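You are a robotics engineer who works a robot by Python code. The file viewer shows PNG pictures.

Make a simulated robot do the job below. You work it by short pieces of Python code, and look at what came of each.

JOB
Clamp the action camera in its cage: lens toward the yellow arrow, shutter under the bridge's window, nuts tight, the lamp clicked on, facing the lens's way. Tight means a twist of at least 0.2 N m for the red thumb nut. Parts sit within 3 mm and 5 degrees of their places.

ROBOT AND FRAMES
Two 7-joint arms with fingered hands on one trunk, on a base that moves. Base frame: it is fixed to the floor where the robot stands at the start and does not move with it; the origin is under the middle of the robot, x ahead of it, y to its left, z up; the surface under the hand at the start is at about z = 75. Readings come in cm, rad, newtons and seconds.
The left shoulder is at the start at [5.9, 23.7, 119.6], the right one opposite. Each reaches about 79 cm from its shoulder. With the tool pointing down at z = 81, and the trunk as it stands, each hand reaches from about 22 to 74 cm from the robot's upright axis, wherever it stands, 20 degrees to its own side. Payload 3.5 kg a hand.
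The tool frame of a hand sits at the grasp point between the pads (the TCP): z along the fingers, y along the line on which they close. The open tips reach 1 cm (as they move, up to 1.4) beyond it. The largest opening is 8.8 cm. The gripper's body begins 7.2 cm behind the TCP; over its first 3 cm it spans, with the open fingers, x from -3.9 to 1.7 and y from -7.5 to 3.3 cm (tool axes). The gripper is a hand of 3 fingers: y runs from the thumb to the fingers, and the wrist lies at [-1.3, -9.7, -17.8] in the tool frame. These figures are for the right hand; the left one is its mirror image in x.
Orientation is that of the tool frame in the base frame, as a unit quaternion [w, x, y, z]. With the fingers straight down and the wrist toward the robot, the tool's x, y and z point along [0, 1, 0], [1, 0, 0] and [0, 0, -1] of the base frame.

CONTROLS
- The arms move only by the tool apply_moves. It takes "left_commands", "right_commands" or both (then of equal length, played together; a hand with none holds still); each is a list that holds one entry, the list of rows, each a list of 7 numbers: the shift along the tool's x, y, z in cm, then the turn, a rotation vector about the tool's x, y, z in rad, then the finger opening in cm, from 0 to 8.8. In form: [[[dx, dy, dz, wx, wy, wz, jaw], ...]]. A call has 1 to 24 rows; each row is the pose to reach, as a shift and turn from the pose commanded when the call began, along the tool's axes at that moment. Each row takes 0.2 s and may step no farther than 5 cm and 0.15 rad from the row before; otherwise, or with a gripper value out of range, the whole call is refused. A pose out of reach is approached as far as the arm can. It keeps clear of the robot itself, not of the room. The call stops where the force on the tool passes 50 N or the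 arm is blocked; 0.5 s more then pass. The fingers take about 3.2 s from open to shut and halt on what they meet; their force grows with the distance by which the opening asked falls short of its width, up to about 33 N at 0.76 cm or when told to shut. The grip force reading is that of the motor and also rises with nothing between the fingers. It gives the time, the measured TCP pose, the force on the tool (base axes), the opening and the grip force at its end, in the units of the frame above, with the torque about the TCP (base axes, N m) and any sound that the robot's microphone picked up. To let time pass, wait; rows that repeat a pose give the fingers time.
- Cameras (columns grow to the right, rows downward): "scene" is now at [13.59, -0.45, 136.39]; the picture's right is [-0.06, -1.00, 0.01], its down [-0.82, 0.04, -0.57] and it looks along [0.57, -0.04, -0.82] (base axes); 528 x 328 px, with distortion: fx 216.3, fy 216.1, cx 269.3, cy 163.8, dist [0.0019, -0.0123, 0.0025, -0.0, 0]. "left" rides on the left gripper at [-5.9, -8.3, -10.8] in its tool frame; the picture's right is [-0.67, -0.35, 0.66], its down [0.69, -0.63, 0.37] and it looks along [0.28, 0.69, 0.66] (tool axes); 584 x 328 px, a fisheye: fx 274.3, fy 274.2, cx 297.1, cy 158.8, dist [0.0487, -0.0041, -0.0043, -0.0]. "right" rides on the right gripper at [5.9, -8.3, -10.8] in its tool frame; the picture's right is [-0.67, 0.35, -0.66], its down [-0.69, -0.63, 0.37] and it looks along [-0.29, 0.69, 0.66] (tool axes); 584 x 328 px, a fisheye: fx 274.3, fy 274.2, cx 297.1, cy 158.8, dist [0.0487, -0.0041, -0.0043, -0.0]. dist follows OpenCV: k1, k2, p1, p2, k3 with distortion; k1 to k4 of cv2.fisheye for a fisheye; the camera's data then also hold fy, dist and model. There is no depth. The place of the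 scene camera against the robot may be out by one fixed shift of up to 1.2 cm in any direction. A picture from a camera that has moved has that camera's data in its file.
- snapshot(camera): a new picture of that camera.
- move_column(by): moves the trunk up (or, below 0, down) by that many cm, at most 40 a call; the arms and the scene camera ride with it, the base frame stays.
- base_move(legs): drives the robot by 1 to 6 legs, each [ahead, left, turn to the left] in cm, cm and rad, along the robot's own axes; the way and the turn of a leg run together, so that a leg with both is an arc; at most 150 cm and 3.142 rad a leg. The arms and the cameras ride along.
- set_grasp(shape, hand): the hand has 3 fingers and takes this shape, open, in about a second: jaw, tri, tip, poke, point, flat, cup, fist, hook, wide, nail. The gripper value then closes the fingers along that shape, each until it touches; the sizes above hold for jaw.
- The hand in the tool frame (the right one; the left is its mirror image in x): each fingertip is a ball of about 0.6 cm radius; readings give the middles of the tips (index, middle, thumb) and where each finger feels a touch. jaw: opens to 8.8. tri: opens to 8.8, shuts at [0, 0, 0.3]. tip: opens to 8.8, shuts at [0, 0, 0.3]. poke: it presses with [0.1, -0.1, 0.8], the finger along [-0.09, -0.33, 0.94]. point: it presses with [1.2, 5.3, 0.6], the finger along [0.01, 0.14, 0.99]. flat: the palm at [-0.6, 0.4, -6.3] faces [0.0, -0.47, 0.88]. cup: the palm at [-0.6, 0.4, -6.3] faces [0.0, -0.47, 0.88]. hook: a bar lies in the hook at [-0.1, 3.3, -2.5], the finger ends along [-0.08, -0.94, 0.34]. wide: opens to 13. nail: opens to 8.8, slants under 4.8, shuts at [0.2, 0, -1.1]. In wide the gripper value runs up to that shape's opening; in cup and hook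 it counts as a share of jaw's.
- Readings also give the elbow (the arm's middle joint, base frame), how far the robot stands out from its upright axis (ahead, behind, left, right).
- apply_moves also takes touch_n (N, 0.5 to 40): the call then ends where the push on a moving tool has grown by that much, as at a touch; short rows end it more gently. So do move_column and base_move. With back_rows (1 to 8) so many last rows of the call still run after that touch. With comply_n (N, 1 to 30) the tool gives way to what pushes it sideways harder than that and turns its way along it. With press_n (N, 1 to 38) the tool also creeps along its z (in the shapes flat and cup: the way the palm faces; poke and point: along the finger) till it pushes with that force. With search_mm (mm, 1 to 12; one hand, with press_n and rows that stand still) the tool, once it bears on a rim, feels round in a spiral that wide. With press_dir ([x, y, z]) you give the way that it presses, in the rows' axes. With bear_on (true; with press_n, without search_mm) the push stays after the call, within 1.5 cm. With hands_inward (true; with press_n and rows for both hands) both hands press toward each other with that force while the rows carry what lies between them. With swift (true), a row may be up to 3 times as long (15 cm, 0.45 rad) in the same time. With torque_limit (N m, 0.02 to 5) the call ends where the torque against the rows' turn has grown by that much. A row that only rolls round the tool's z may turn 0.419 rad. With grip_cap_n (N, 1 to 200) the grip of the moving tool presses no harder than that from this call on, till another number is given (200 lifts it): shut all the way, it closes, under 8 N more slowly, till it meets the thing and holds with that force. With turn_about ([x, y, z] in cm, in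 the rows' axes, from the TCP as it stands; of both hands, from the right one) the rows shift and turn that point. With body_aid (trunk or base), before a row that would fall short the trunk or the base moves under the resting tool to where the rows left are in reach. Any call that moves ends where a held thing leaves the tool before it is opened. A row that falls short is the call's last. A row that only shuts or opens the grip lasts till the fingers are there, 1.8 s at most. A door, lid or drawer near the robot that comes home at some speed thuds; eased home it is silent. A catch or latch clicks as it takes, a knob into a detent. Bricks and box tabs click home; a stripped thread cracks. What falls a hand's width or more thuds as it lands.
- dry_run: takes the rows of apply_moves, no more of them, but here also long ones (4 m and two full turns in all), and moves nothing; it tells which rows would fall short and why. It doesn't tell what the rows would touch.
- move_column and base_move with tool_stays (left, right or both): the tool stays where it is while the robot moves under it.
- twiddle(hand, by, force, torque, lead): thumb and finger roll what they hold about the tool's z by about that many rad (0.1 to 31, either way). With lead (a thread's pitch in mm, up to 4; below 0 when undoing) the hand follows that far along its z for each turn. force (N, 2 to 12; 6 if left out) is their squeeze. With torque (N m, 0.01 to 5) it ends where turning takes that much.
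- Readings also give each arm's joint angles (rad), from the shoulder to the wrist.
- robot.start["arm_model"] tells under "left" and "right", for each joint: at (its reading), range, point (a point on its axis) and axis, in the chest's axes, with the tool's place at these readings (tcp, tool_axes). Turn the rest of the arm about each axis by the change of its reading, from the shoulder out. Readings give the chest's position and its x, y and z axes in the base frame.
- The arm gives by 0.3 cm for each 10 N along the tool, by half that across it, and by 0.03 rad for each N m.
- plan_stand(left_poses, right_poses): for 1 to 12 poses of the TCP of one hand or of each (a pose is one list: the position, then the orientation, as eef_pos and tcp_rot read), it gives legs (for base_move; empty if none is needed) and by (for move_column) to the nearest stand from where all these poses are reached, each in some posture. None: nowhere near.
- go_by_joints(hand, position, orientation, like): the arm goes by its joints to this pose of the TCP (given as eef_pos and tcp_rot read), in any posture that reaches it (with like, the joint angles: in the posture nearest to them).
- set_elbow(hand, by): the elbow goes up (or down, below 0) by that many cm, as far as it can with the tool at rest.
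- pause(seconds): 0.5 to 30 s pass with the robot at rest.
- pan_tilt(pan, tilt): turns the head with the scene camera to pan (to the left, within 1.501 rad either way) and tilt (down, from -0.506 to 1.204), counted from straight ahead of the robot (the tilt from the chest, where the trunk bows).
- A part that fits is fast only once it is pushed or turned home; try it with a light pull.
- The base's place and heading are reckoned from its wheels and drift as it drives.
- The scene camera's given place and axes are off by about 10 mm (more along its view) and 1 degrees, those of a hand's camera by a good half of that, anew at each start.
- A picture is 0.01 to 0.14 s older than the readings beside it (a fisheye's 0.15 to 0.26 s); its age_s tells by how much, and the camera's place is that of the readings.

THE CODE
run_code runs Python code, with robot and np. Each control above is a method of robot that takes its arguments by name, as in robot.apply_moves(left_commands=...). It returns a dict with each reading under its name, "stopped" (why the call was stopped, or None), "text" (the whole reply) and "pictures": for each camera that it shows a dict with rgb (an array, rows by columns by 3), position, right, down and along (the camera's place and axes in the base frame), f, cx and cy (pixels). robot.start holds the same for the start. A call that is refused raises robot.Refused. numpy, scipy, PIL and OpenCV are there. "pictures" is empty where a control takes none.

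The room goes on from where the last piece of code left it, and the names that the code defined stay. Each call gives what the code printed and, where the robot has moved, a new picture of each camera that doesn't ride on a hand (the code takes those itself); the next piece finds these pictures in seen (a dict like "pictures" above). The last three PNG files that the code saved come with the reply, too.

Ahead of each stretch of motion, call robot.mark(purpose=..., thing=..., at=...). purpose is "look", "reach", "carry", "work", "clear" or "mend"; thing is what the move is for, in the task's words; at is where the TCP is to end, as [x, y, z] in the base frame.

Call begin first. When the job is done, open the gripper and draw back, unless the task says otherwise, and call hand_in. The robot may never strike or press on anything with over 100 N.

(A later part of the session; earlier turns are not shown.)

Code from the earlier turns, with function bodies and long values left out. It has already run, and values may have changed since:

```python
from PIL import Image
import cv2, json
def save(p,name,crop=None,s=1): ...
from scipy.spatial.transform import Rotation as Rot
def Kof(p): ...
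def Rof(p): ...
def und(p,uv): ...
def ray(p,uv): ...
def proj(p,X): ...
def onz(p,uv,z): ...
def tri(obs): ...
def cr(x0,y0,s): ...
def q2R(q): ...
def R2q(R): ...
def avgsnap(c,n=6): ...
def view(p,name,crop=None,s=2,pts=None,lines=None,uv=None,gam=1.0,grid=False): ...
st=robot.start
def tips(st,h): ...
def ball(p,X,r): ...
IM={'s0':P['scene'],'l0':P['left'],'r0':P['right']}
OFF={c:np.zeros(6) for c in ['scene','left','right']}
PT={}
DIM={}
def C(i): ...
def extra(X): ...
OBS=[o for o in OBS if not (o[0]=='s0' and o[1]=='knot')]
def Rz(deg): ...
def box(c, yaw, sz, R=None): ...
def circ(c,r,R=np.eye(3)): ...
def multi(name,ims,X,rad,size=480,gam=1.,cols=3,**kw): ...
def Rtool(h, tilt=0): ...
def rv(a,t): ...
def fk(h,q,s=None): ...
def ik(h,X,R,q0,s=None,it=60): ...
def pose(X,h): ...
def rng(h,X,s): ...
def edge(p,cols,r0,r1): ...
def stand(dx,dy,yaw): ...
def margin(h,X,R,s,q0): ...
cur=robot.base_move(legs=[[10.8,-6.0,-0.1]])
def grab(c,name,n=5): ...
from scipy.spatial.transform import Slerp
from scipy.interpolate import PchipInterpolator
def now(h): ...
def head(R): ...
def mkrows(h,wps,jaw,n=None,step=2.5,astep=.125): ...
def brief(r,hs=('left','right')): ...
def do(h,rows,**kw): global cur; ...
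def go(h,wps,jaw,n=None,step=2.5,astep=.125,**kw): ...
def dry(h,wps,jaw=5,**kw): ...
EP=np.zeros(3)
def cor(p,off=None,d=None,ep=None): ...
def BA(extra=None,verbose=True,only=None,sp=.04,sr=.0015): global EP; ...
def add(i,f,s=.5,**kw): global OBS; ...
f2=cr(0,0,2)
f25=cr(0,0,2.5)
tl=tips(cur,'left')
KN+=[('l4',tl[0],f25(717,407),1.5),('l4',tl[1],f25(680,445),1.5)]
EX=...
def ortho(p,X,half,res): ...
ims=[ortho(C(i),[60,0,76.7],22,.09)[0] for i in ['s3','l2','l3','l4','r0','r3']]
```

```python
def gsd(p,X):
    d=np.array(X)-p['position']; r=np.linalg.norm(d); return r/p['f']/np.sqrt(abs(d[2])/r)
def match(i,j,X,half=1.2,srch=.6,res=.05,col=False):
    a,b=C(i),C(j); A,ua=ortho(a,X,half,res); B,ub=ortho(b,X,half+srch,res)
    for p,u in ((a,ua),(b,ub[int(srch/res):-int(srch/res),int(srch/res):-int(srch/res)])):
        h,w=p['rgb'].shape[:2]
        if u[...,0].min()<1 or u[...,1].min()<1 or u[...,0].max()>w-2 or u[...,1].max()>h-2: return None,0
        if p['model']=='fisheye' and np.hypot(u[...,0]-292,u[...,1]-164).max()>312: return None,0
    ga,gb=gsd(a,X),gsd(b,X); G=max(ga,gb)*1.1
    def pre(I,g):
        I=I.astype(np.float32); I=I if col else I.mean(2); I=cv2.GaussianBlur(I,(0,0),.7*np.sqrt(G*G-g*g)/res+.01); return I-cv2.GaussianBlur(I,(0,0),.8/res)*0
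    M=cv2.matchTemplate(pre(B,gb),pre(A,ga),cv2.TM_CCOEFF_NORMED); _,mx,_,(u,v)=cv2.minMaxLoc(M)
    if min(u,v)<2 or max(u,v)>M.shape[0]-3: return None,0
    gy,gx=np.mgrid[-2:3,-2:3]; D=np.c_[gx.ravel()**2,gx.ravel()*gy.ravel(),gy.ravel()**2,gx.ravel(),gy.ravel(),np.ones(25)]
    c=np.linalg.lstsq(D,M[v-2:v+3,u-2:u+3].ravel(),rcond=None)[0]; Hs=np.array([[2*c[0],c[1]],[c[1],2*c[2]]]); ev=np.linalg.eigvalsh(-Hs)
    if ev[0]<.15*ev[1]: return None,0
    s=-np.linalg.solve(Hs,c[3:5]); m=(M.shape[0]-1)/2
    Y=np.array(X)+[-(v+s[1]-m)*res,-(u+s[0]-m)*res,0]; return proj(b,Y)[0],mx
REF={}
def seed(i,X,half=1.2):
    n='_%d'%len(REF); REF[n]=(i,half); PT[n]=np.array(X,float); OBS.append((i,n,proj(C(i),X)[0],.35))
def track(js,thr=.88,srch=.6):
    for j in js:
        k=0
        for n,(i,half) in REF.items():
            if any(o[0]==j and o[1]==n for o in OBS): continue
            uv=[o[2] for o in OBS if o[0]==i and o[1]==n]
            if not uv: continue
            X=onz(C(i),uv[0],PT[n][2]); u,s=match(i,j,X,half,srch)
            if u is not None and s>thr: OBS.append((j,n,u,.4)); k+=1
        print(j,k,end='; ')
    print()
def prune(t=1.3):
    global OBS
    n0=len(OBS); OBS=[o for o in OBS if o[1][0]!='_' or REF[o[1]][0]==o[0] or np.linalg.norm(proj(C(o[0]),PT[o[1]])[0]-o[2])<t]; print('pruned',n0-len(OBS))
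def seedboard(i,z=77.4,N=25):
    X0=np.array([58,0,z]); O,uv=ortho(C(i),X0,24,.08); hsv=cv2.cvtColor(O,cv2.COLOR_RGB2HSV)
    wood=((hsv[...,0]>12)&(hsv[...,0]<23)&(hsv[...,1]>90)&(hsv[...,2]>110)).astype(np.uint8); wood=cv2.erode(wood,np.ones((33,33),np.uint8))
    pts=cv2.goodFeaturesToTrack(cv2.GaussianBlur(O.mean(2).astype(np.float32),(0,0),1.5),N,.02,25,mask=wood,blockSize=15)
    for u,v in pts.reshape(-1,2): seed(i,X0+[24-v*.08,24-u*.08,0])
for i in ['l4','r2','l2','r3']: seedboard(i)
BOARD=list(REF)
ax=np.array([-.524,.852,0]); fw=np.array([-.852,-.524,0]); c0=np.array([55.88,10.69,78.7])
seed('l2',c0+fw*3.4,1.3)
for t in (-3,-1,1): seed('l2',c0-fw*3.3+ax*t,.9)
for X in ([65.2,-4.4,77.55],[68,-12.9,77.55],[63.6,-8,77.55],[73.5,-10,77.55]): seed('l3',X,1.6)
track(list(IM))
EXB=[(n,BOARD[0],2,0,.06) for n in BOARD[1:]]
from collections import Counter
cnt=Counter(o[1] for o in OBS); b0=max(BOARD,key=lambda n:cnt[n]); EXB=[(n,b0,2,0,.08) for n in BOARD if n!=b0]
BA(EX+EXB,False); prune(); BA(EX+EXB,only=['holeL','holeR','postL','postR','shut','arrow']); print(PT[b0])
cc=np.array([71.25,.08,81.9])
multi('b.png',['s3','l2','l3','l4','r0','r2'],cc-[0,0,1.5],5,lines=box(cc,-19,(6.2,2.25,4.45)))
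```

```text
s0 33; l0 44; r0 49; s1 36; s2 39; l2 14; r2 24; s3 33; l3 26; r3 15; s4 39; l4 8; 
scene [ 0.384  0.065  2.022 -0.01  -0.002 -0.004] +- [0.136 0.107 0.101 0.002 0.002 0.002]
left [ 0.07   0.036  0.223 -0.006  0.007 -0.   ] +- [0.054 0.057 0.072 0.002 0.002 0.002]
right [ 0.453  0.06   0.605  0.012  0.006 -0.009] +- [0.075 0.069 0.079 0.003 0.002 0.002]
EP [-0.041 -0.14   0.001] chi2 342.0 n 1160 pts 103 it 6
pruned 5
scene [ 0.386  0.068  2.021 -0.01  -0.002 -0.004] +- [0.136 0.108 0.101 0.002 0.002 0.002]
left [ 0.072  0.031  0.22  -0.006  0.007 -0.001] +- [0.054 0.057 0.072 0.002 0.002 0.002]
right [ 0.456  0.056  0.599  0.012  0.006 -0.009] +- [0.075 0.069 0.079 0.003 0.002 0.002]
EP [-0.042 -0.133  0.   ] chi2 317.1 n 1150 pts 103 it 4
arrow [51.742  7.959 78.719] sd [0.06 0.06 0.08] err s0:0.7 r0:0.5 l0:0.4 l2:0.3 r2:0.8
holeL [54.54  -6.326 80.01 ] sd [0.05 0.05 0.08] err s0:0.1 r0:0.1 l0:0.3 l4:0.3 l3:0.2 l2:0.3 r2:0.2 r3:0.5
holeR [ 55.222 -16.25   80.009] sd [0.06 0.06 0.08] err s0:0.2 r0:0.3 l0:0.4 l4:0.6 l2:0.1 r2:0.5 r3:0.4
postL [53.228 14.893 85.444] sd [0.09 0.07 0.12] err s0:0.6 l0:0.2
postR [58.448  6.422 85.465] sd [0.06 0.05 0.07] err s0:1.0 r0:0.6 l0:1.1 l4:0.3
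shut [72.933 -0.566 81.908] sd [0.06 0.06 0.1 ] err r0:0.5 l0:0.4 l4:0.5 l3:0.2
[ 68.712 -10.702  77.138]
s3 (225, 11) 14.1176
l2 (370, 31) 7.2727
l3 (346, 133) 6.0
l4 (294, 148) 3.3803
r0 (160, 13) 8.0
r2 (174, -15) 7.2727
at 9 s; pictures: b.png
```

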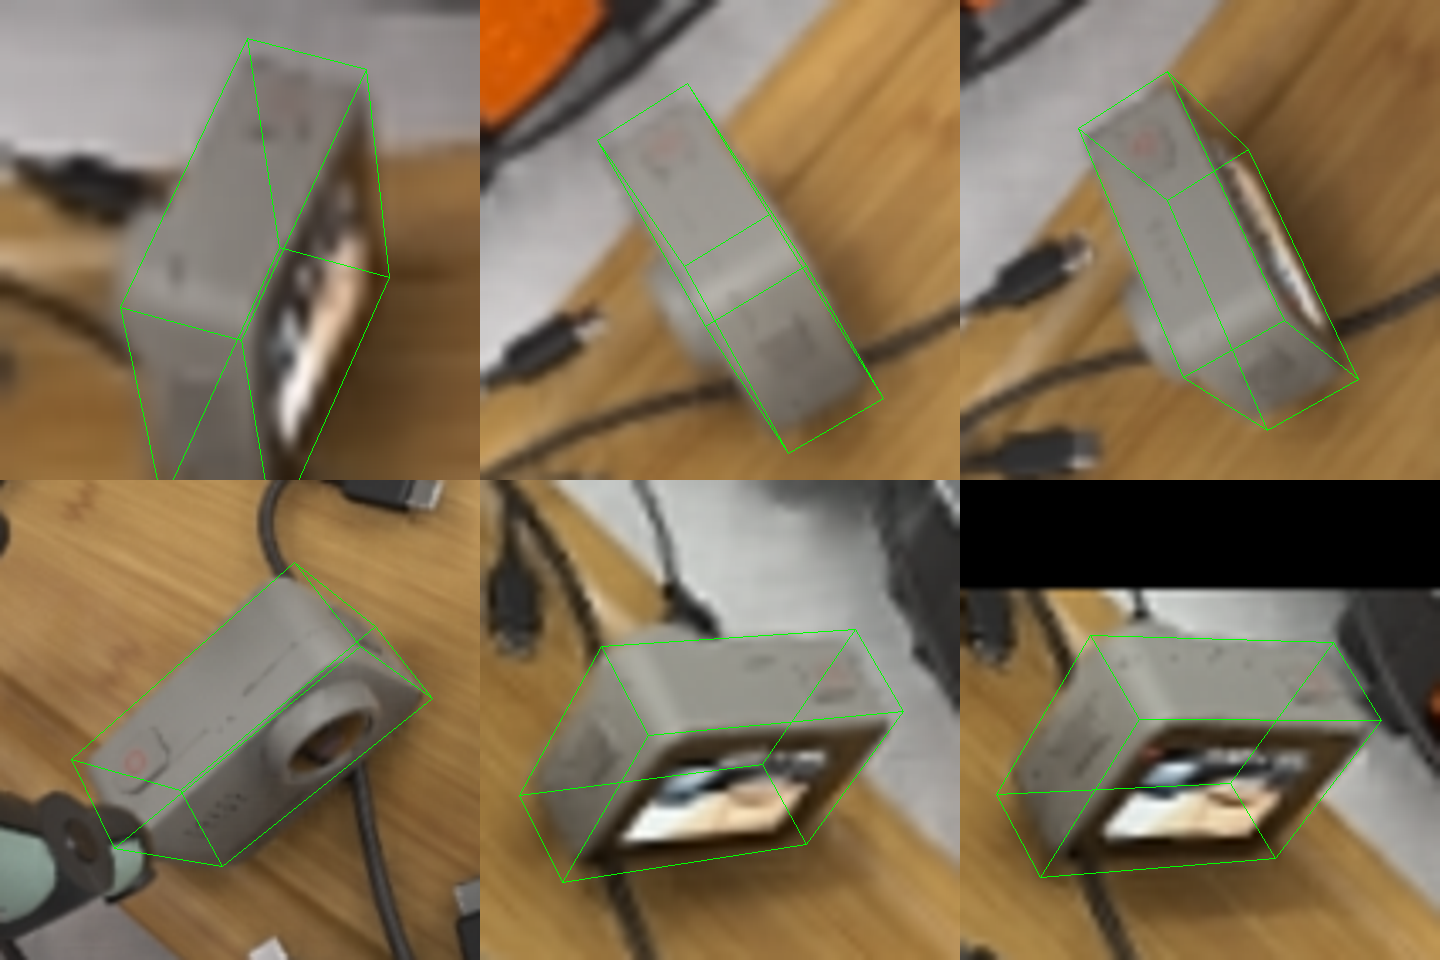

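```python
cc=np.array([71.21,.08,81.9]); g=cc+Rz(-19)@[.6,0,0]; g[2]=80.2
robot.mark(purpose='reach',thing='action camera',at=list(g))
go('left',[(g,-109)],5.1,step=1.6,touch_n=6)
if not cur['stopped']:
    do('left',[[0,0,0,0,0,0,0.],[0,0,0,0,0,0,0.]],grip_cap_n=18)
grab('left','l5');grab('scene','s5')
view(C('l5'),'l.png',(200,100,460,328),4,lines=box(cc,-19,(6.2,2.25,4.45)),pts=tips(cur,'left'))
```

```text
time: 11.7
left_eef_pos: [71.9, -0.12, 80.25]
left_tcp_rot: [-0.003, 0.987, -0.163, 0.0]
left_ft_force: [0.6, -0.3, -0.2]
left_ft_torque: [0.0, 0.01, 0.02]
left_opening: 5.08
left_finger_force: 0.0
left_shape: jaw
left_fingertips: [[-0.56, 3.3, 0.28], [0.83, 3.23, 0.3], [0.07, -3.26, 0.32]]
left_joint angles: [1.274, 0.466, -0.799, 0.648, 2.215, -1.712, -1.026]
left_elbow: [48.99, 18.29, 102.65]
left joints allow a turn about the tool's z of: [0.0, -3.491]
chest position: [12.75, -6.8, 112.6]
left heading -108.76 z [ 0.001  0.006 -1.   ]
time: 13.9
left_eef_pos: [71.91, -0.1, 80.24]
left_tcp_rot: [-0.003, 0.987, -0.163, 0.0]
left_ft_force: [-1.1, -0.1, 1.0]
left_mean force: [-0.09, -0.01, 0.06]
left_ft_torque: [-0.04, 0.02, 0.03]
left_opening: 1.74
left_finger_force: 17.9
left_shape: jaw
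left_fingertips: [[-0.55, 1.41, 0.34], [1.07, 1.5, 0.27], [0.01, -1.62, 0.17]]
left_touch: [[-0.62, 1.02, 0.31], [1.06, 1.08, 0.3], [0.04, -1.29, 0.18]]
left_joint angles: [1.274, 0.466, -0.799, 0.649, 2.213, -1.71, -1.026]
left_elbow: [49.44, 18.43, 102.48]
left joints allow a turn about the tool's z of: [0.0, -3.491]
chest position: [12.75, -6.8, 112.6]
left heading -108.76 z [ 0.001  0.006 -1.   ]
at 14 s; pictures: scene, l.png
```

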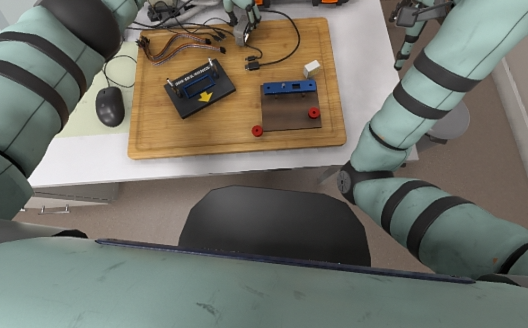

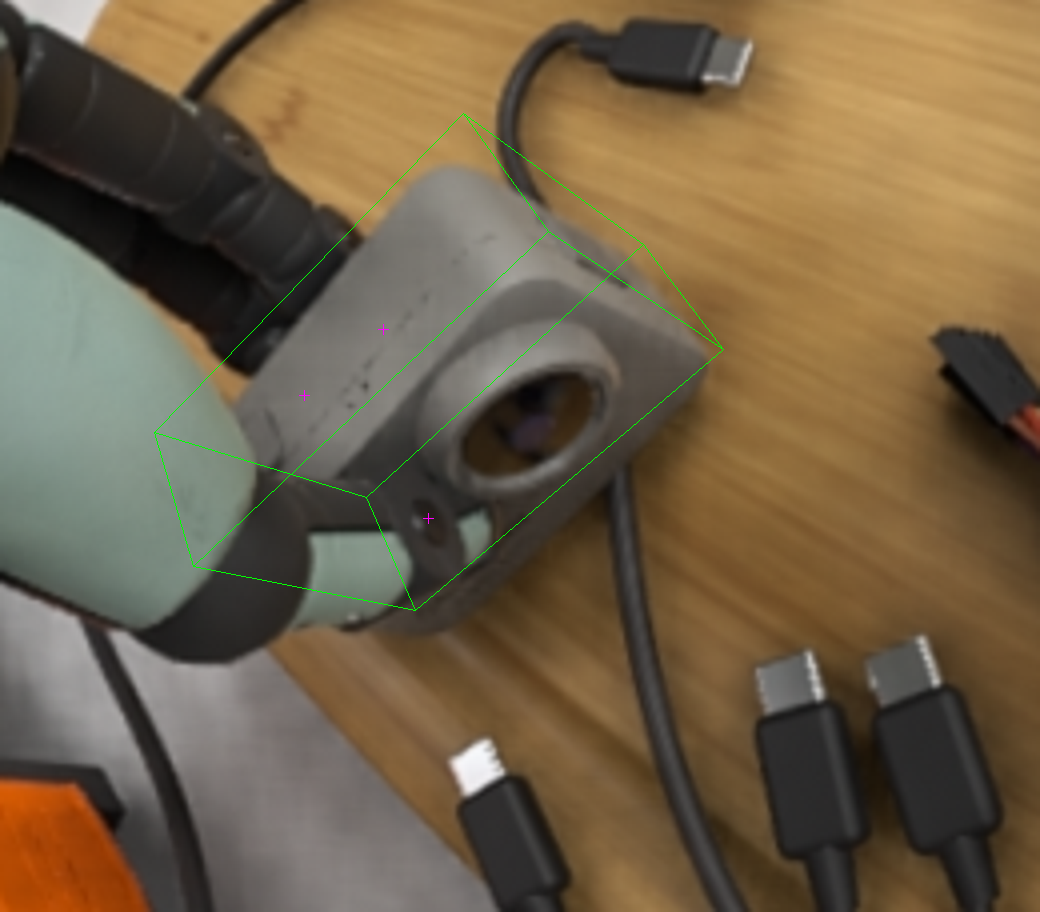

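```python
pc=(PT['postL']+PT['postR'])/2; ax=PT['postL']-PT['postR']; ax[2]=0; ax/=np.linalg.norm(ax); hc=np.degrees(np.arctan2(ax[1],ax[0]))-90; print(pc,hc)
t=pc+ax*.7+Rz(hc)@[.12,0,0]
robot.mark(purpose='carry',thing='action camera',at=[t[0],t[1],81.5])
p0,R0=now('left')
go('left',[(p0+[-.2,0,3.5],R0),([69,1.5,88.5],-90),([62,6.5,90.5],-30),([t[0],t[1],89.6],hc)],0.)
grab('left','l6');grab('scene','s6')
view(C('l6'),'l.png',None,2.5,pts=np.array([PT[k] for k in ['postL','postR','arrow','arrL','arrR','rimFL','rimFR','rimBR','rimBL']]))
view(C('l5'),'l5.png',None,2.5)
```

```text
[55.838 10.657 85.454] 31.637897304041985
time: 19.1
left_eef_pos: [55.43, 11.33, 89.33]
left_tcp_rot: [0.002, 0.489, 0.872, 0.001]
left_ft_force: [0.1, -0.7, 0.6]
left_ft_torque: [0.02, 0.03, 0.02]
left_opening: 1.74
left_finger_force: 18.3
left_shape: jaw
left_fingertips: [[-0.55, 1.41, 0.34], [0.83, 1.38, 0.34], [-0.09, -1.66, 0.19]]
left_touch: [[-0.52, 1.03, 0.27], [0.9, 1.06, 0.35], [-0.13, -1.36, 0.28]]
left_joint angles: [1.234, 1.152, -1.185, 2.37, 1.66, -2.321, 2.925]
left_elbow: [43.45, 35.78, 109.67]
left joints allow a turn about the tool's z of: [6.109, 0.0]
chest position: [12.78, -6.7, 112.49]
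left heading 31.43 z [ 0.004 -0.    -1.   ]
at 19 s; pictures: scene, l.png, l5.png
```

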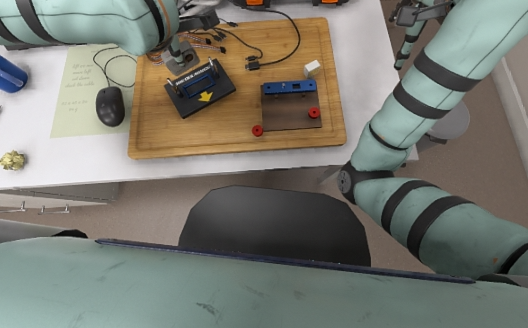

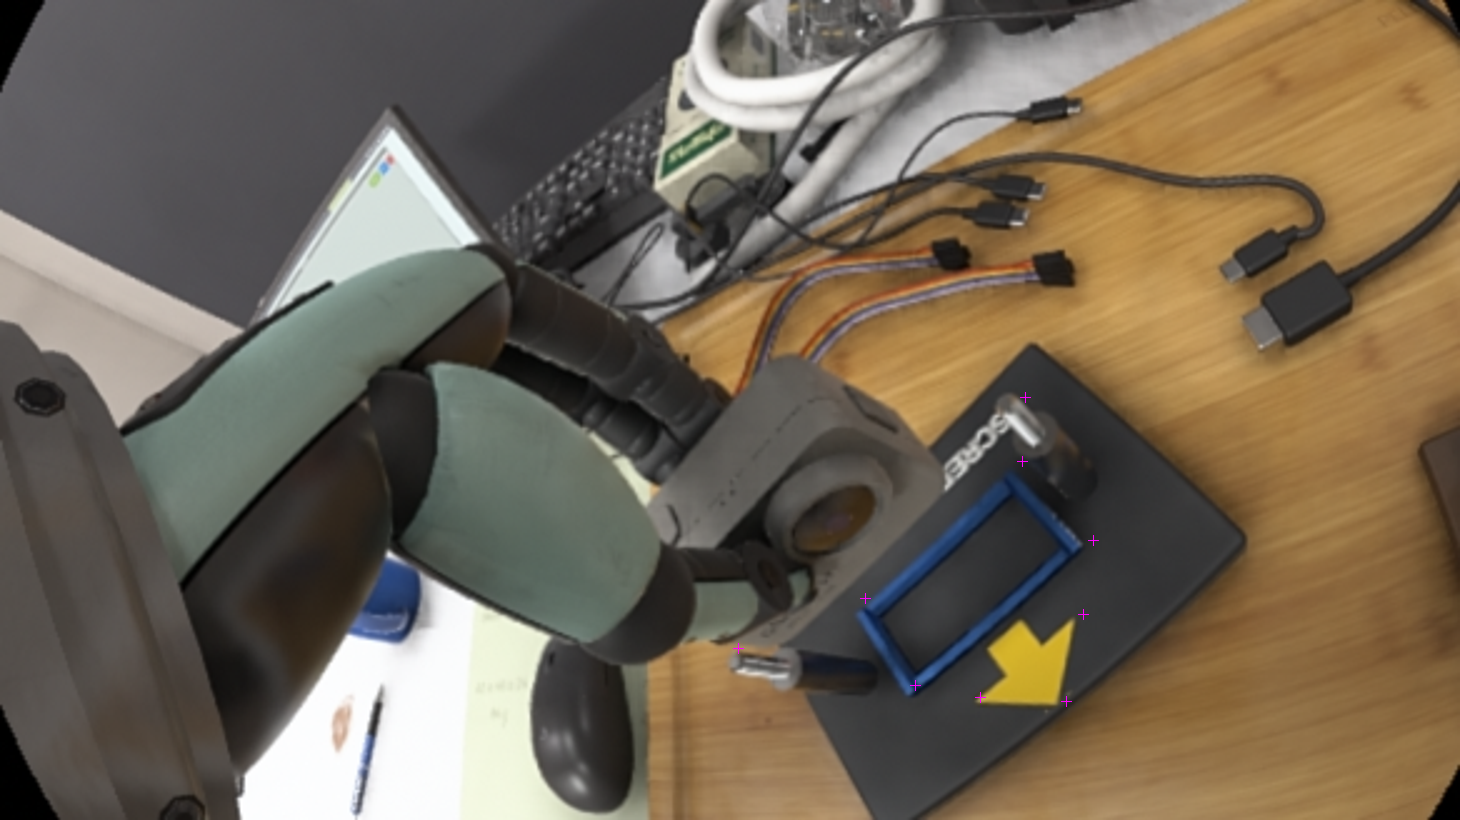

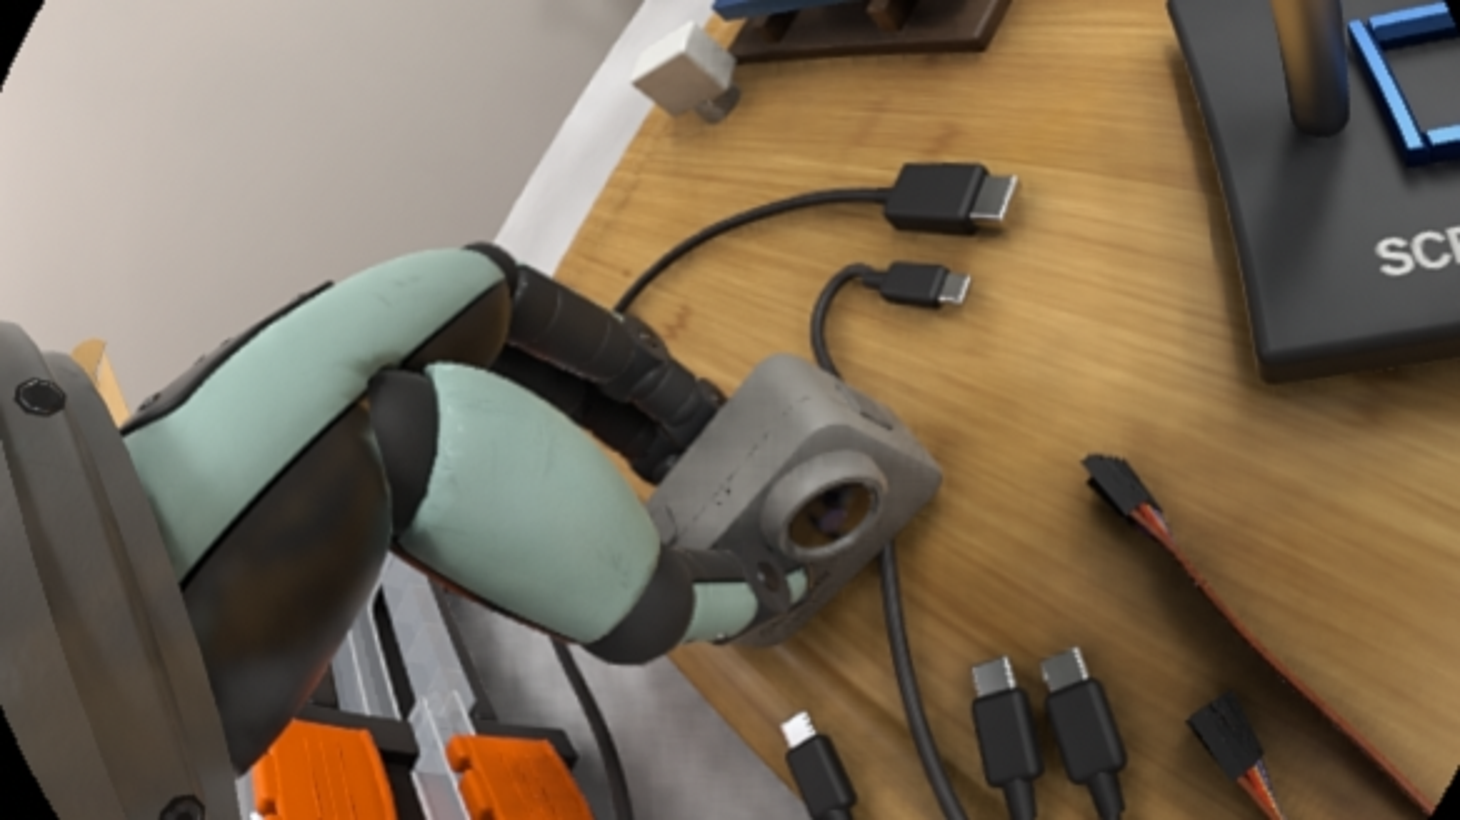

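```python
add('l6',f25,arrow=(1058,705),arrL=(973,702),arrR=(1076,617),plFR=(1247,540),plBR=(1032,343),postR=(1007,405),postL=(737,663),usb=(1306,300),con1=(1053,268),con2=(951,254))
add('l5',f25,plBR=(1262,358),plFR=(1167,3),usb=(937,194))
# usb-c shells
add('l4',f25,uc1=(1087,678),uc2=(1139,671),uc3=(934,722),uc4=(1051,380),ua=(1082,308))
add('l5',f25,uc1=(993,676),uc2=(1064,668),uc3=(799,728),uc4=(956,288),ua=(995,198))
add('l6',f25,uc1=(1038,189),uc2=(1019,217),uc3=(1074,106),uc4=(1232,270),ua=(1263,326))
track(['l5','l6','s5','s6'],srch=.9)
for sp,sr in ((.04,.0015),(.15,.004)):
    BA(EX+EXB,False,sp=sp,sr=sr)
    for i in DIM: print(i,Rof(IM[i])@DIM[i][:3],(Rof(IM[i])@DIM[i][3:]*1000).round(1))
    print([(o[0],(proj(C(o[0]),o[1])[0]-o[2]).round(1)) for o in KN])
for i in ['l3','l4','l5','l6']:
    s=IM[i]['st']; p,R,_,_=fk('left',s['left_joint angles'],s); Rt=q2R(s['left_tcp_rot'])
    print(i,np.array(s['left_eef_pos'])-p,Rot.from_matrix(Rt@R.T).as_rotvec()*1000, Rt.T@(IM[i]['position']-s['left_eef_pos']),Rot.from_matrix(Rt.T@Rof(IM[i])).as_rotvec())
```

```text
l5 8; l6 3; s5 37; s6 34; 
scene [ 0.439  0.268  1.839 -0.009 -0.003 -0.004] +- [0.128 0.1   0.097 0.002 0.002 0.002]
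left [ 0.077 -0.026  0.009 -0.007  0.006  0.002] +- [0.051 0.049 0.061 0.002 0.002 0.002]
right [ 0.482  0.13   0.501  0.012  0.007 -0.008] +- [0.073 0.067 0.078 0.002 0.002 0.002]
EP [-0.079 -0.123  0.002] chi2 500.4 n 1372 pts 109 it 9
l0 [-0.008 -0.006  0.027] [-0.3 -0.8  0.8]
r0 [-0.05  -0.071  0.095] [-2.4 -1.9 -0.6]
s0 [-0.012  0.006 -0.003] [ 0.7  0.6 -0.8]
l2 [-0.002  0.033  0.004] [-0.1 -1.3  2. ]
l3 [-0.009  0.037 -0.058] [2.4 2.1 0.5]
l4 [ 0.029 -0.013 -0.066] [-0.  -0.8  2.6]
r2 [ 0.044  0.039 -0.012] [ 2.4 -0.9 -0.7]
r3 [ 0.011  0.028 -0.083] [0.2 2.5 1.6]
s1 [ 0.002 -0.004  0.009] [-0.  -0.6 -1. ]
s2 [ 0.026  0.002 -0.008] [-0.2 -0.3  0.4]
s3 [ 0.01  -0.008 -0.009] [-0.7 -0.1 -0. ]
s4 [-0.01  -0.003  0.002] [0.3 0.1 0.5]
l5 [-0.029 -0.058  0.058] [-0.8  0.9 -0.8]
l6 [ 0.007 -0.096  0.034] [-2.1 -0.2 -5.1]
s5 [-0.004  0.001 -0.004] [0.3 0.2 0.4]
s6 [-0.011  0.009  0.005] [0.2 0.  0.7]
[('r0', array([0.1, 3.1])), ('r0', array([-0.3,  2.5])), ('r0', array([ 4.3, -3.2])), ('l0', array([ 1.9, -0.3])), ('l0', array([ 3.1, -2.3])), ('l0', array([ 1.1, -6.6])), ('s0', array([0.7, 0. ])), ('s0', array([ 0.2, -0.1])), ('l4', array([-1.4, -1.7])), ('l4', array([-0.5, -1.1]))]
scene [ 0.398  0.121  2.003 -0.011 -0.001 -0.001] +- [0.16  0.125 0.123 0.002 0.003 0.003]
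left [ 0.075 -0.001  0.158  0.     0.011  0.006] +- [0.08  0.081 0.094 0.003 0.003 0.003]
right [ 0.469  0.205  0.609  0.01   0.005 -0.005] +- [0.118 0.12  0.124 0.004 0.003 0.003]
EP [-0.001 -0.191  0.004] chi2 418.3 n 1372 pts 109 it 8
l0 [ 0.002 -0.08   0.005] [0.4 0.3 5.3]
r0 [-0.064 -0.108  0.13 ] [-2.8 -2.  -0.8]
s0 [-0.085  0.064 -0.031] [ 0.1  1.  -2.3]
l2 [-0.005  0.01  -0.028] [-0.9 -0.6  6.3]
l3 [ 0.025 -0.046 -0.112] [3.  3.9 6.9]
l4 [ 0.071 -0.133 -0.141] [-2.   0.3  8.7]
r2 [0.032 0.041 0.014] [ 1.7 -1.2 -1.5]
r3 [ 0.074  0.003 -0.159] [0.7 1.8 3.7]
s1 [0.007 0.011 0.035] [ 0.6 -0.2 -2.3]
s2 [ 0.113  0.034 -0.027] [-0.4  0.4 -0.6]
s3 [ 0.052 -0.033 -0.044] [-0.5  0.   0.9]
s4 [-0.029 -0.067 -0.009] [ 1.  -0.3  1.7]
l5 [ 0.008 -0.206  0.075] [0.1 2.8 5. ]
l6 [-0.231 -0.224  0.186] [ -0.2   0.3 -33.6]
s5 [-0.009 -0.032 -0.023] [ 0.7 -0.1  1.3]
s6 [-0.038  0.032  0.021] [-0.3 -0.2  1.3]
[('r0', array([-0.4,  1.9])), ('r0', array([-0.6,  1.5])), ('r0', array([ 2.7, -2.7])), ('l0', array([0.2, 1. ])), ('l0', array([ 1.3, -0.8])), ('l0', array([ 0.3, -2.9])), ('s0', array([-0. ,  0.4])), ('s0', array([ 0.3, -0. ])), ('l4', array([-1.4, -1.1])), ('l4', array([-0.8, -0.2]))]
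l3 [ 0.256  0.06  -0.367] [ 3.025  2.783 -2.2  ] [ -5.742  -8.187 -10.826] [-0.724 -0.819 -2.286]
l4 [ 0.241  0.064 -0.277] [ 0.417  2.755 -2.852] [ -5.98   -8.498 -10.639] [-0.726 -0.82  -2.284]
l5 [ 0.325  0.126 -0.244] [2.807 4.306 0.62 ] [ -5.991  -8.657 -10.673] [-0.727 -0.82  -2.281]
l6 [ 0.227  0.063 -0.099] [0.62  3.232 2.245] [ -5.667  -8.201 -10.666] [-0.723 -0.818 -2.281]
at 19 s; pictures: none, as the robot has not moved
```

```python
print(IM['l6']['position'],IM['l6']['along'],IM['l6']['age_s'])
for k in range(4):
    p=robot.snapshot(camera='left')['pictures']['left']
    a=p['rgb'][130:320,380:560].mean(2).astype(np.float32); b=IM['l6']['rgb'][130:320,380:560].mean(2).astype(np.float32)
    print(p['position'],p['along'],p['age_s'],cv2.phaseCorrelate(b,a))
cur=robot.pause(seconds=.5); brief(cur,('left',))
p=grab('left','l7'); a=p['rgb'][130:320,380:560].mean(2).astype(np.float32)
print(p['position'],p['along'],p['age_s'],cv2.phaseCorrelate(b,a))
view(cor(p),'l.png',None,2.5,pts=np.array([PT[k] for k in ['postL','postR','arrow','arrL','arrR','rimFL','rimFR','rimBR','rimBL','usb','uc1','uc2']]))
```

```text
[51.34  2.22 99.98] [ 0.448  0.604 -0.659] 0.224
[51.34  2.22 99.98] [ 0.448  0.604 -0.659] 0.224 ((0.008257267248069411, 0.00623162720988546), 1.011032502491165)
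[51.34  2.22 99.98] [ 0.448  0.604 -0.659] 0.224 ((0.004390941907672641, -0.00032480799526979354), 1.0097281297047933)
[51.34  2.22 99.98] [ 0.448  0.604 -0.659] 0.224 ((0.01146280071809258, 0.0032595337875136465), 1.0129899988571802)
[51.34  2.22 99.98] [ 0.448  0.604 -0.659] 0.224 ((-0.009964368132912682, 0.009234242354708044), 1.006541728614657)
time: 19.6
left_eef_pos: [55.45, 11.34, 89.33]
left_tcp_rot: [0.001, 0.49, 0.872, 0.0]
left_ft_force: [0.0, 0.5, -0.2]
left_mean force: [-0.23, 0.41, -0.79]
left_ft_torque: [0.01, 0.0, 0.0]
left_opening: 1.74
left_finger_force: 18.1
left_shape: jaw
left_fingertips: [[-0.55, 1.41, 0.34], [0.83, 1.38, 0.34], [-0.09, -1.66, 0.19]]
left_touch: [[-0.56, 1.08, 0.33], [0.88, 1.1, 0.36], [-0.06, -1.32, 0.21]]
left_joint angles: [1.236, 1.152, -1.185, 2.368, 1.663, -2.321, 2.923]
left_elbow: [43.45, 35.78, 109.67]
chest position: [12.78, -6.68, 112.48]
left heading 31.33 z [ 0.002 -0.001 -1.   ]
[51.38  2.22 99.98] [ 0.447  0.604 -0.659] 0.232 ((4.079748297599039, -4.983541131866033), 0.5410889858448947)
at 20 s; pictures: scene, l.png
```

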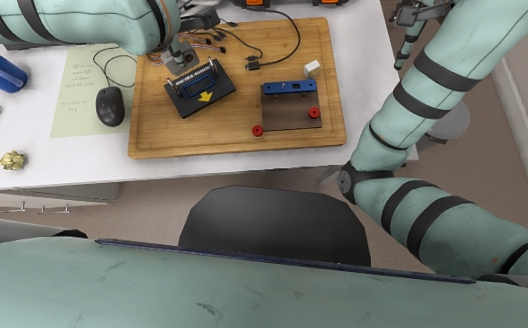

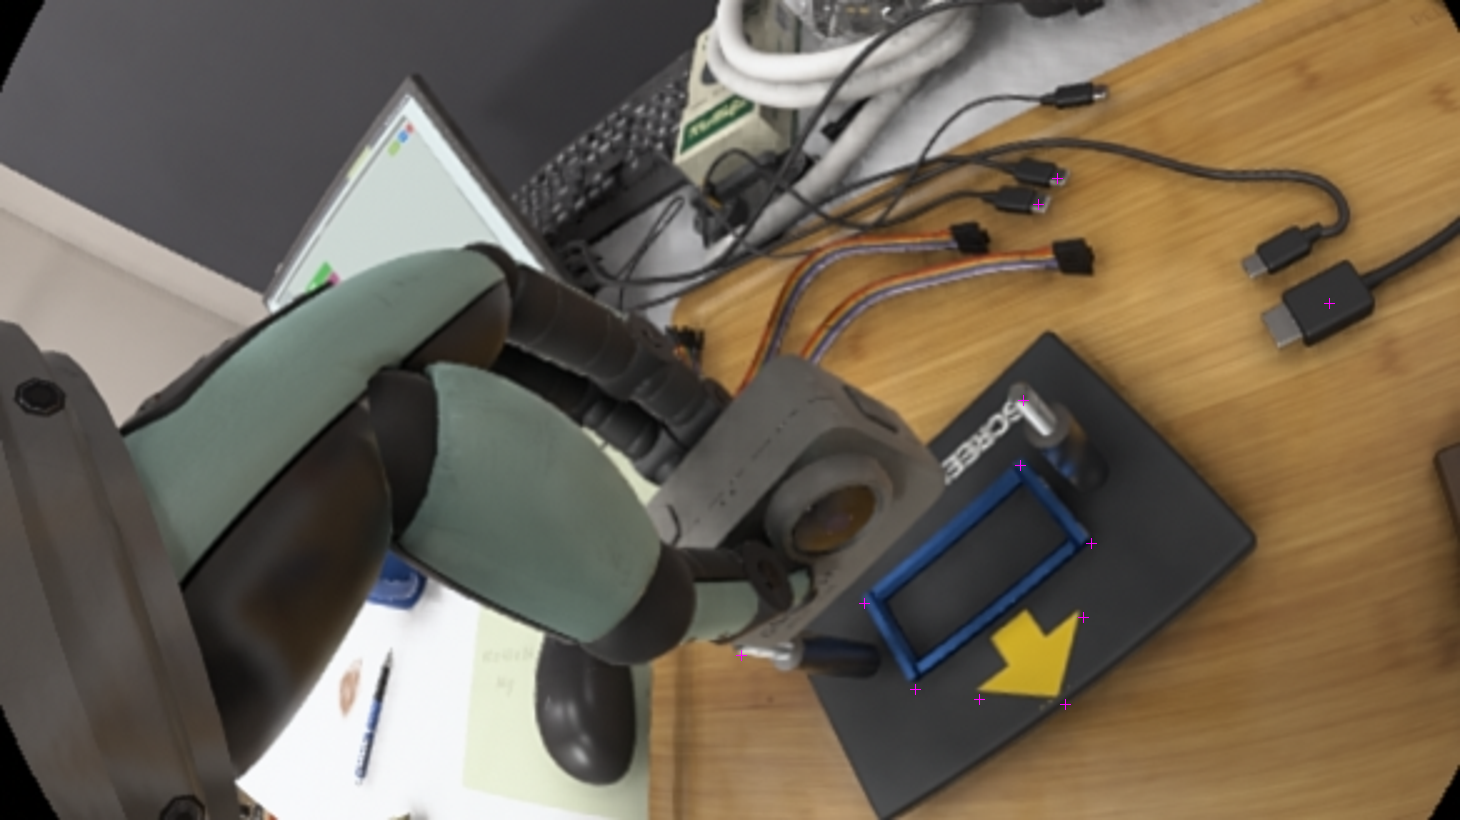

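```python
import inspect
LOOSE={'l2','r2','s2','l3','r3','s3','l4','l6','s1'}
def BA(extra=None,verbose=True,only=None,sp=.06,sr=.002):
    global EP
    cnt=Counter(o[1] for o in OBS); names=sorted(n for n in cnt if cnt[n]>1); ni={n:i for i,n in enumerate(names)}
    ob=[o for o in OBS if o[1] in ni]; ims=sorted({o[0] for o in ob}|{o[0] for o in KN}); cams=['scene','left','right']
    for n in names:
        if n not in PT: PT[n]=tri([(C(o[0]),o[2]) for o in ob if o[1]==n])[0]
    x=np.r_[np.concatenate([OFF[c] for c in cams]),EP,np.concatenate([DIM.get(i,np.zeros(6)) for i in ims]),np.concatenate([PT[n] for n in names])]
    o0=21+6*len(ims)
    pr=np.r_[[1]*3,[.015]*3,[.5]*3,[.01]*3,[.5]*3,[.01]*3,[.4,.4,.008],np.concatenate([[.3]*3+[.015]*3 if i in LOOSE else [sp]*3+[sr]*3 for i in ims])]
    import scipy.sparse as sps
    blocks=[]
    for j,i in enumerate(ims):
        a=[o for o in ob if o[0]==i]; b=[o for o in KN if o[0]==i]
        if a: blocks.append((j,i,np.array([ni[o[1]] for o in a],int),np.zeros((0,3)),np.array([o[2] for o in a],float),np.array([o[3] for o in a]),1))
        if b: blocks.append((j,i,np.zeros(0,int),np.array([o[1] for o in b]),np.array([o[2] for o in b],float),np.array([o[3] for o in b])*1.5,0))
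    for it in range(12):
        X=x[o0:].reshape(-1,3); H=np.zeros((len(x),len(x))); g=np.zeros(len(x)); cost=0;nn=0
        for j,i,idx,KX,uv,sg,wd in blocks:
            k=cams.index(IM[i]['cam']); XX=np.r_[X[idx],KX]; off=x[6*k:6*k+6]+wd*x[21+6*j:27+6*j]; ep=x[18:21]*wd
            q=cor(IM[i],off,None,ep); u0=proj(q,XX); e=(u0-uv)/sg[:,None]; w=1/np.sqrt(1+(e**2).sum(1)/(6 if it>1 else 200)); W=np.repeat(w/sg,2)
            J=np.zeros((2*len(XX),len(x)))
            for a in range(6):
                dd=np.zeros(6);dd[a]=1e-5; col=(proj(cor(IM[i],off+dd,None,ep),XX)-u0).ravel()/1e-5; J[:,6*k+a]=col;J[:,21+6*j+a]=col*wd
            for a in range(3*wd):
                dd=np.zeros(3);dd[a]=1e-5; J[:,18+a]=(proj(cor(IM[i],off,None,ep+dd),XX)-u0).ravel()/1e-5
                dp=(proj(q,XX+dd)-u0)/1e-5; m=np.arange(len(idx)); J[2*m,o0+3*idx+a]=dp[m,0]; J[2*m+1,o0+3*idx+a]=dp[m,1]
            J=sps.csr_matrix(J*W[:,None]); r_=(u0-uv).ravel()*W; H+=(J.T@J).toarray(); g+=J.T@r_; cost+=r_@r_; nn+=len(r_)
        H[np.arange(o0),np.arange(o0)]+=1/pr**2; g[:o0]+=x[:o0]/pr**2
        for a,b,ax_,d0,s in (extra or []):
            if a not in ni or (b and b not in ni): continue
            ii=[o0+3*ni[a]+ax_]+([o0+3*ni[b]+ax_] if b else []); v=np.array([1,-1.])[:len(ii)]/s; r_=v@x[ii]-d0/s; H[np.ix_(ii,ii)]+=np.outer(v,v); g[ii]+=v*r_
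        H[np.diag_indices(len(x))]+=1e-2; dx=-np.linalg.solve(H,g); x=x+dx
        if it>2 and np.abs(dx).max()<3e-3: break
    sd=np.sqrt(np.diag(np.linalg.inv(H))); EP=x[18:21].copy()
    for k,c in enumerate(cams): OFF[c]=x[6*k:6*k+6].copy(); print(c,OFF[c],'+-',sd[6*k:6*k+6])
    for j,i in enumerate(ims): DIM[i]=x[21+6*j:27+6*j].copy()
    for n in names: PT[n]=x[o0+3*ni[n]:o0+3*ni[n]+3].copy()
    print('EP',EP,'chi2',round(cost,1),'n',nn,'pts',len(names),'it',it)
    if verbose:
        for n in names:
            if n[0]=='_' or (only is not None and n not in only): continue
            print(n,PT[n],'sd',sd[o0+3*ni[n]:o0+3*ni[n]+3].round(2),'err',' '.join('%s:%.1f'%(o[0],np.linalg.norm(proj(C(o[0]),PT[n])[0]-o[2])) for o in ob if o[1]==n))
def dims(l=None):
    for i in (l or DIM): print(i,Rof(IM[i])@DIM[i][:3],(Rof(IM[i])@DIM[i][3:]*1000).round(1))
grab('scene','s7')
add('l7',f25,arrow=(1060,698),arrL=(976,691),arrR=(1081,610),plFR=(1256,540),plBR=(1050,331),postR=(1019,393),usb=(1328,301),con1=(1073,256),con2=(969,238),uc1=(1060,177),uc2=(1041,204),uc3=(1100,93),uc4=(1255,267),ua=(1283,326))
BA(EX+EXB,False); track(['l6','l7','s7']); BA(EX+EXB,False); prune(); BA(EX+EXB,only=['postL','postR','arrow','holeL','holeR','shut']); dims()
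pc=(PT['postL']+PT['postR'])/2; pc[2]=PT['arrow'][2]+.45
multi('b.png',['l7','l5','l4','l2','l3','r0'],pc,5,gam=.7,lines=box(pc,hc+90,(6.6,2.8,.5))[:1]+box(pc,hc+90,(7.3,3.5,.5))[:1])
```

```text
scene [ 0.233  0.124  1.856 -0.013 -0.    -0.001] +- [0.173 0.144 0.137 0.002 0.003 0.003]
left [ 0.027  0.086  0.203 -0.002  0.01   0.001] +- [0.07  0.066 0.084 0.003 0.003 0.003]
right [ 0.637  0.194  0.507  0.007  0.007 -0.009] +- [0.092 0.091 0.123 0.004 0.003 0.003]
EP [0.034 0.105 0.   ] chi2 411.6 n 1400 pts 109 it 6
l6 6; l7 10; s7 34; 
scene [ 0.227  0.127  1.856 -0.012 -0.    -0.001] +- [0.168 0.139 0.134 0.002 0.003 0.003]
left [ 0.046  0.084  0.205 -0.002  0.009  0.   ] +- [0.067 0.064 0.082 0.003 0.002 0.003]
right [ 0.637  0.19   0.508  0.007  0.008 -0.009] +- [0.091 0.091 0.122 0.004 0.003 0.003]
EP [ 0.026  0.127 -0.   ] chi2 455.8 n 1500 pts 109 it 9
pruned 11
scene [ 0.26   0.134  1.852 -0.012 -0.001 -0.001] +- [0.169 0.14  0.134 0.002 0.003 0.003]
left [ 0.055  0.067  0.193 -0.003  0.009  0.001] +- [0.067 0.064 0.082 0.003 0.002 0.003]
right [ 0.639  0.199  0.52   0.008  0.007 -0.009] +- [0.091 0.091 0.122 0.004 0.003 0.003]
EP [ 0.027  0.128 -0.001] chi2 395.8 n 1478 pts 109 it 6
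arrow [51.795  8.194 78.522] sd [0.06 0.06 0.12] err s0:0.5 r0:0.8 l0:0.8 l2:0.2 r2:0.7 l6:0.4 l7:0.3
holeL [54.577 -6.24  79.823] sd [0.06 0.06 0.11] err s0:0.2 r0:0.1 l0:0.2 l4:0.3 l3:0.2 l2:0.3 r2:0.2 r3:0.4
holeR [ 55.227 -16.23   79.823] sd [0.08 0.07 0.12] err s0:0.2 r0:0.3 l0:0.4 l4:0.5 l2:0.3 r2:0.4 r3:0.3
postL [53.369 15.091 85.223] sd [0.08 0.08 0.13] err s0:0.5 l0:0.4 l6:0.2
postR [58.595  6.582 85.305] sd [0.06 0.05 0.11] err s0:1.1 r0:0.5 l0:1.2 l4:0.4 l6:0.2 l7:0.4
shut [73.049 -0.511 81.708] sd [0.08 0.08 0.13] err r0:0.4 l0:0.4 l4:0.2 l3:0.1
l0 [ 0.003 -0.014  0.028] [ 0.   1.3 -0. ]
r0 [0.003 0.008 0.029] [-0.3 -0.7  0.6]
s0 [-0.018 -0.001 -0.001] [-1.   0.8 -0.7]
l2 [ 0.026  0.07  -0.   ] [-1.3  1.5  0.9]
l3 [ 0.173  0.006 -0.066] [ 4.3  7.  -2.1]
l4 [ 0.106  0.083 -0.235] [-4.8 -1.5  1.6]
r2 [ 0.071  0.101 -0.143] [ 5.5 -0.6  0.3]
r3 [ 0.153  0.087 -0.326] [6.2 3.1 2.4]
s1 [0.046 0.032 0.076] [-0.9  0.1 -1.2]
s2 [ 0.182  0.064 -0.032] [-2.3  1.1  0.4]
s3 [ 0.106 -0.04  -0.078] [ 0.1 -0.1 -0.3]
s4 [ 0.009 -0.006 -0.009] [ 0.7 -0.3  0.1]
l5 [ 0.019 -0.026 -0.008] [-0.6  0.6 -0.4]
l6 [-0.134  0.01   0.155] [ -3.1   2.  -49.7]
s5 [ 0.011  0.002 -0.009] [ 0.7 -0.2 -0.1]
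s6 [-0.004  0.017  0.01 ] [ 0.6 -0.4  0.3]
l7 [-0.051 -0.007 -0.018] [0.5 0.3 1.8]
s7 [0.    0.012 0.006] [ 0.6 -0.3  0.2]
l7 (327, 168) 4.0
l5 (532, -56) 3.0769
l4 (538, 29) 3.9344
l2 (380, 147) 5.8537
l3 (363, 290) 5.8537
r0 (35, 7) 7.5
at 20 s; pictures: b.png
```

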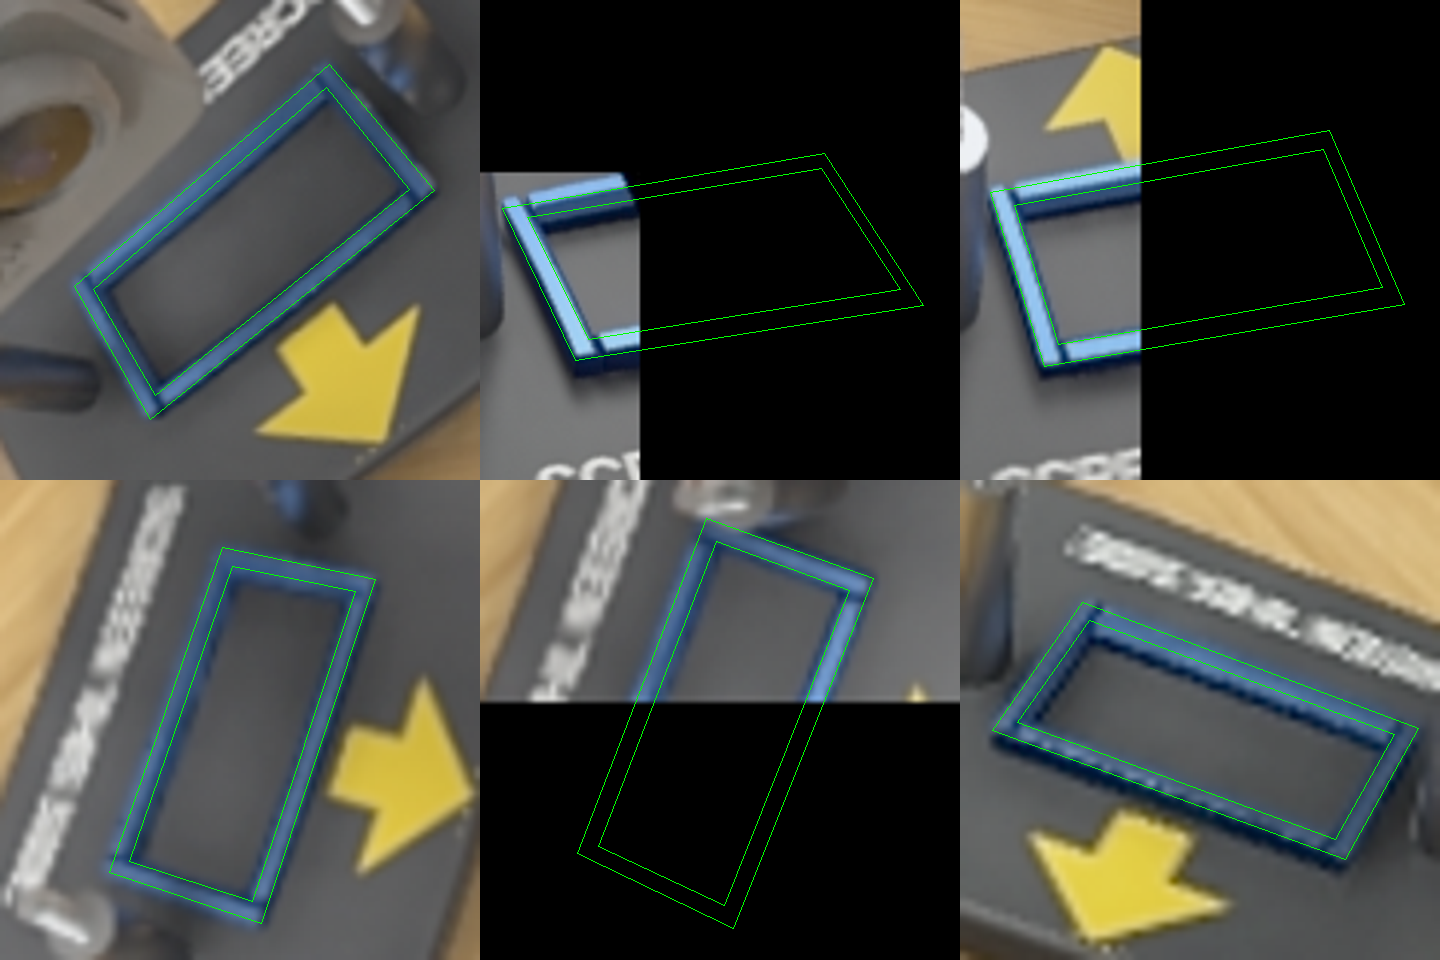

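```python
def cammodel(c,R,L=6.2,T=2.33,Hh=4.45,r=.65):
    # c centre, local x toward shutter, y lens, z up
    pts=[]
    for (sx,sz,a0) in [(1,1,0),(-1,1,90),(-1,-1,180),(1,-1,270)]:
        for a in np.radians(np.linspace(a0,a0+90,7)): pts.append([sx*(L/2-r)+r*np.cos(a),0,sz*(Hh/2-r)+r*np.sin(a)])
    pts=np.array(pts+pts[:1]); pts=np.concatenate([np.linspace(pts[i],pts[i+1],4) for i in range(len(pts)-1)])
    t=np.linspace(0,2*np.pi,37); ring=np.c_[-1.55+.95*np.cos(t),0*t+T/2+.55,.72+.95*np.sin(t)]
    return [(x@R.T+c) for x in (pts+[0,T/2,0],pts-[0,T/2,0],ring)]
c4=np.array([71.33,.13,79.42]); 
a=view(C('l4'),None,(310,165,430,275),6,lines=cammodel(c4,Rz(-19)))
def tcpcam(p):
    h=p['cam']; sx=-1 if h=='left' else 1
    return p['position']-Rof(p)@MNT[h][1].T@MNT[h][0], Rof(p)@MNT[h][1].T
MNT={}
for h,l in (('left',['l3','l4','l5','l6','l7']),('right',['r3'])):
    Rm=Rot.from_matrix([q2R(IM[i]['st'][h+'_tcp_rot']).T@Rof(IM[i]) for i in l]+[q2R(st[h+'_tcp_rot']).T@Rof(IM[h[0]+'0'])]).mean().as_matrix()
    MNT[h]=(np.array([-5.9 if h=='left' else 5.9,-8.3,-10.8]),Rm); print(Rm.T)
def toolpose(i): return tcpcam(cor(IM[i],np.zeros(6),DIM.get(i)))
T7,R7=toolpose('l7'); T5,R5=toolpose('l5'); print(T7,T5,R5.T@(c4-T5))
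Rin=np.diag([1,-1,-1.]); cin=np.array([-.62,-.14,.72])
b=view(C('l7'),None,(250,135,385,270),660/135,lines=cammodel(T7+R7@cin,R7@Rin),gam=.8)
W=Image.new('RGB',(1380,660));W.paste(a,(0,0));W.paste(b,(720,0));W.save('a.png')
view(C('s7'),'s.png',(150,25,240,115),9,lines=cammodel(T7+R7@cin,R7@Rin),gam=.8)
```

```text
[[-0.67  -0.348  0.656]
 [ 0.686 -0.629  0.367]
 [ 0.284  0.695  0.66 ]]
[[-0.671  0.346 -0.655]
 [-0.684 -0.631  0.367]
 [-0.286  0.694  0.66 ]]
[55.352 11.581 89.173] [71.95   0.215 80.13 ] [-0.559  0.283  0.709]
at 20 s; pictures: a.png, s.png
```

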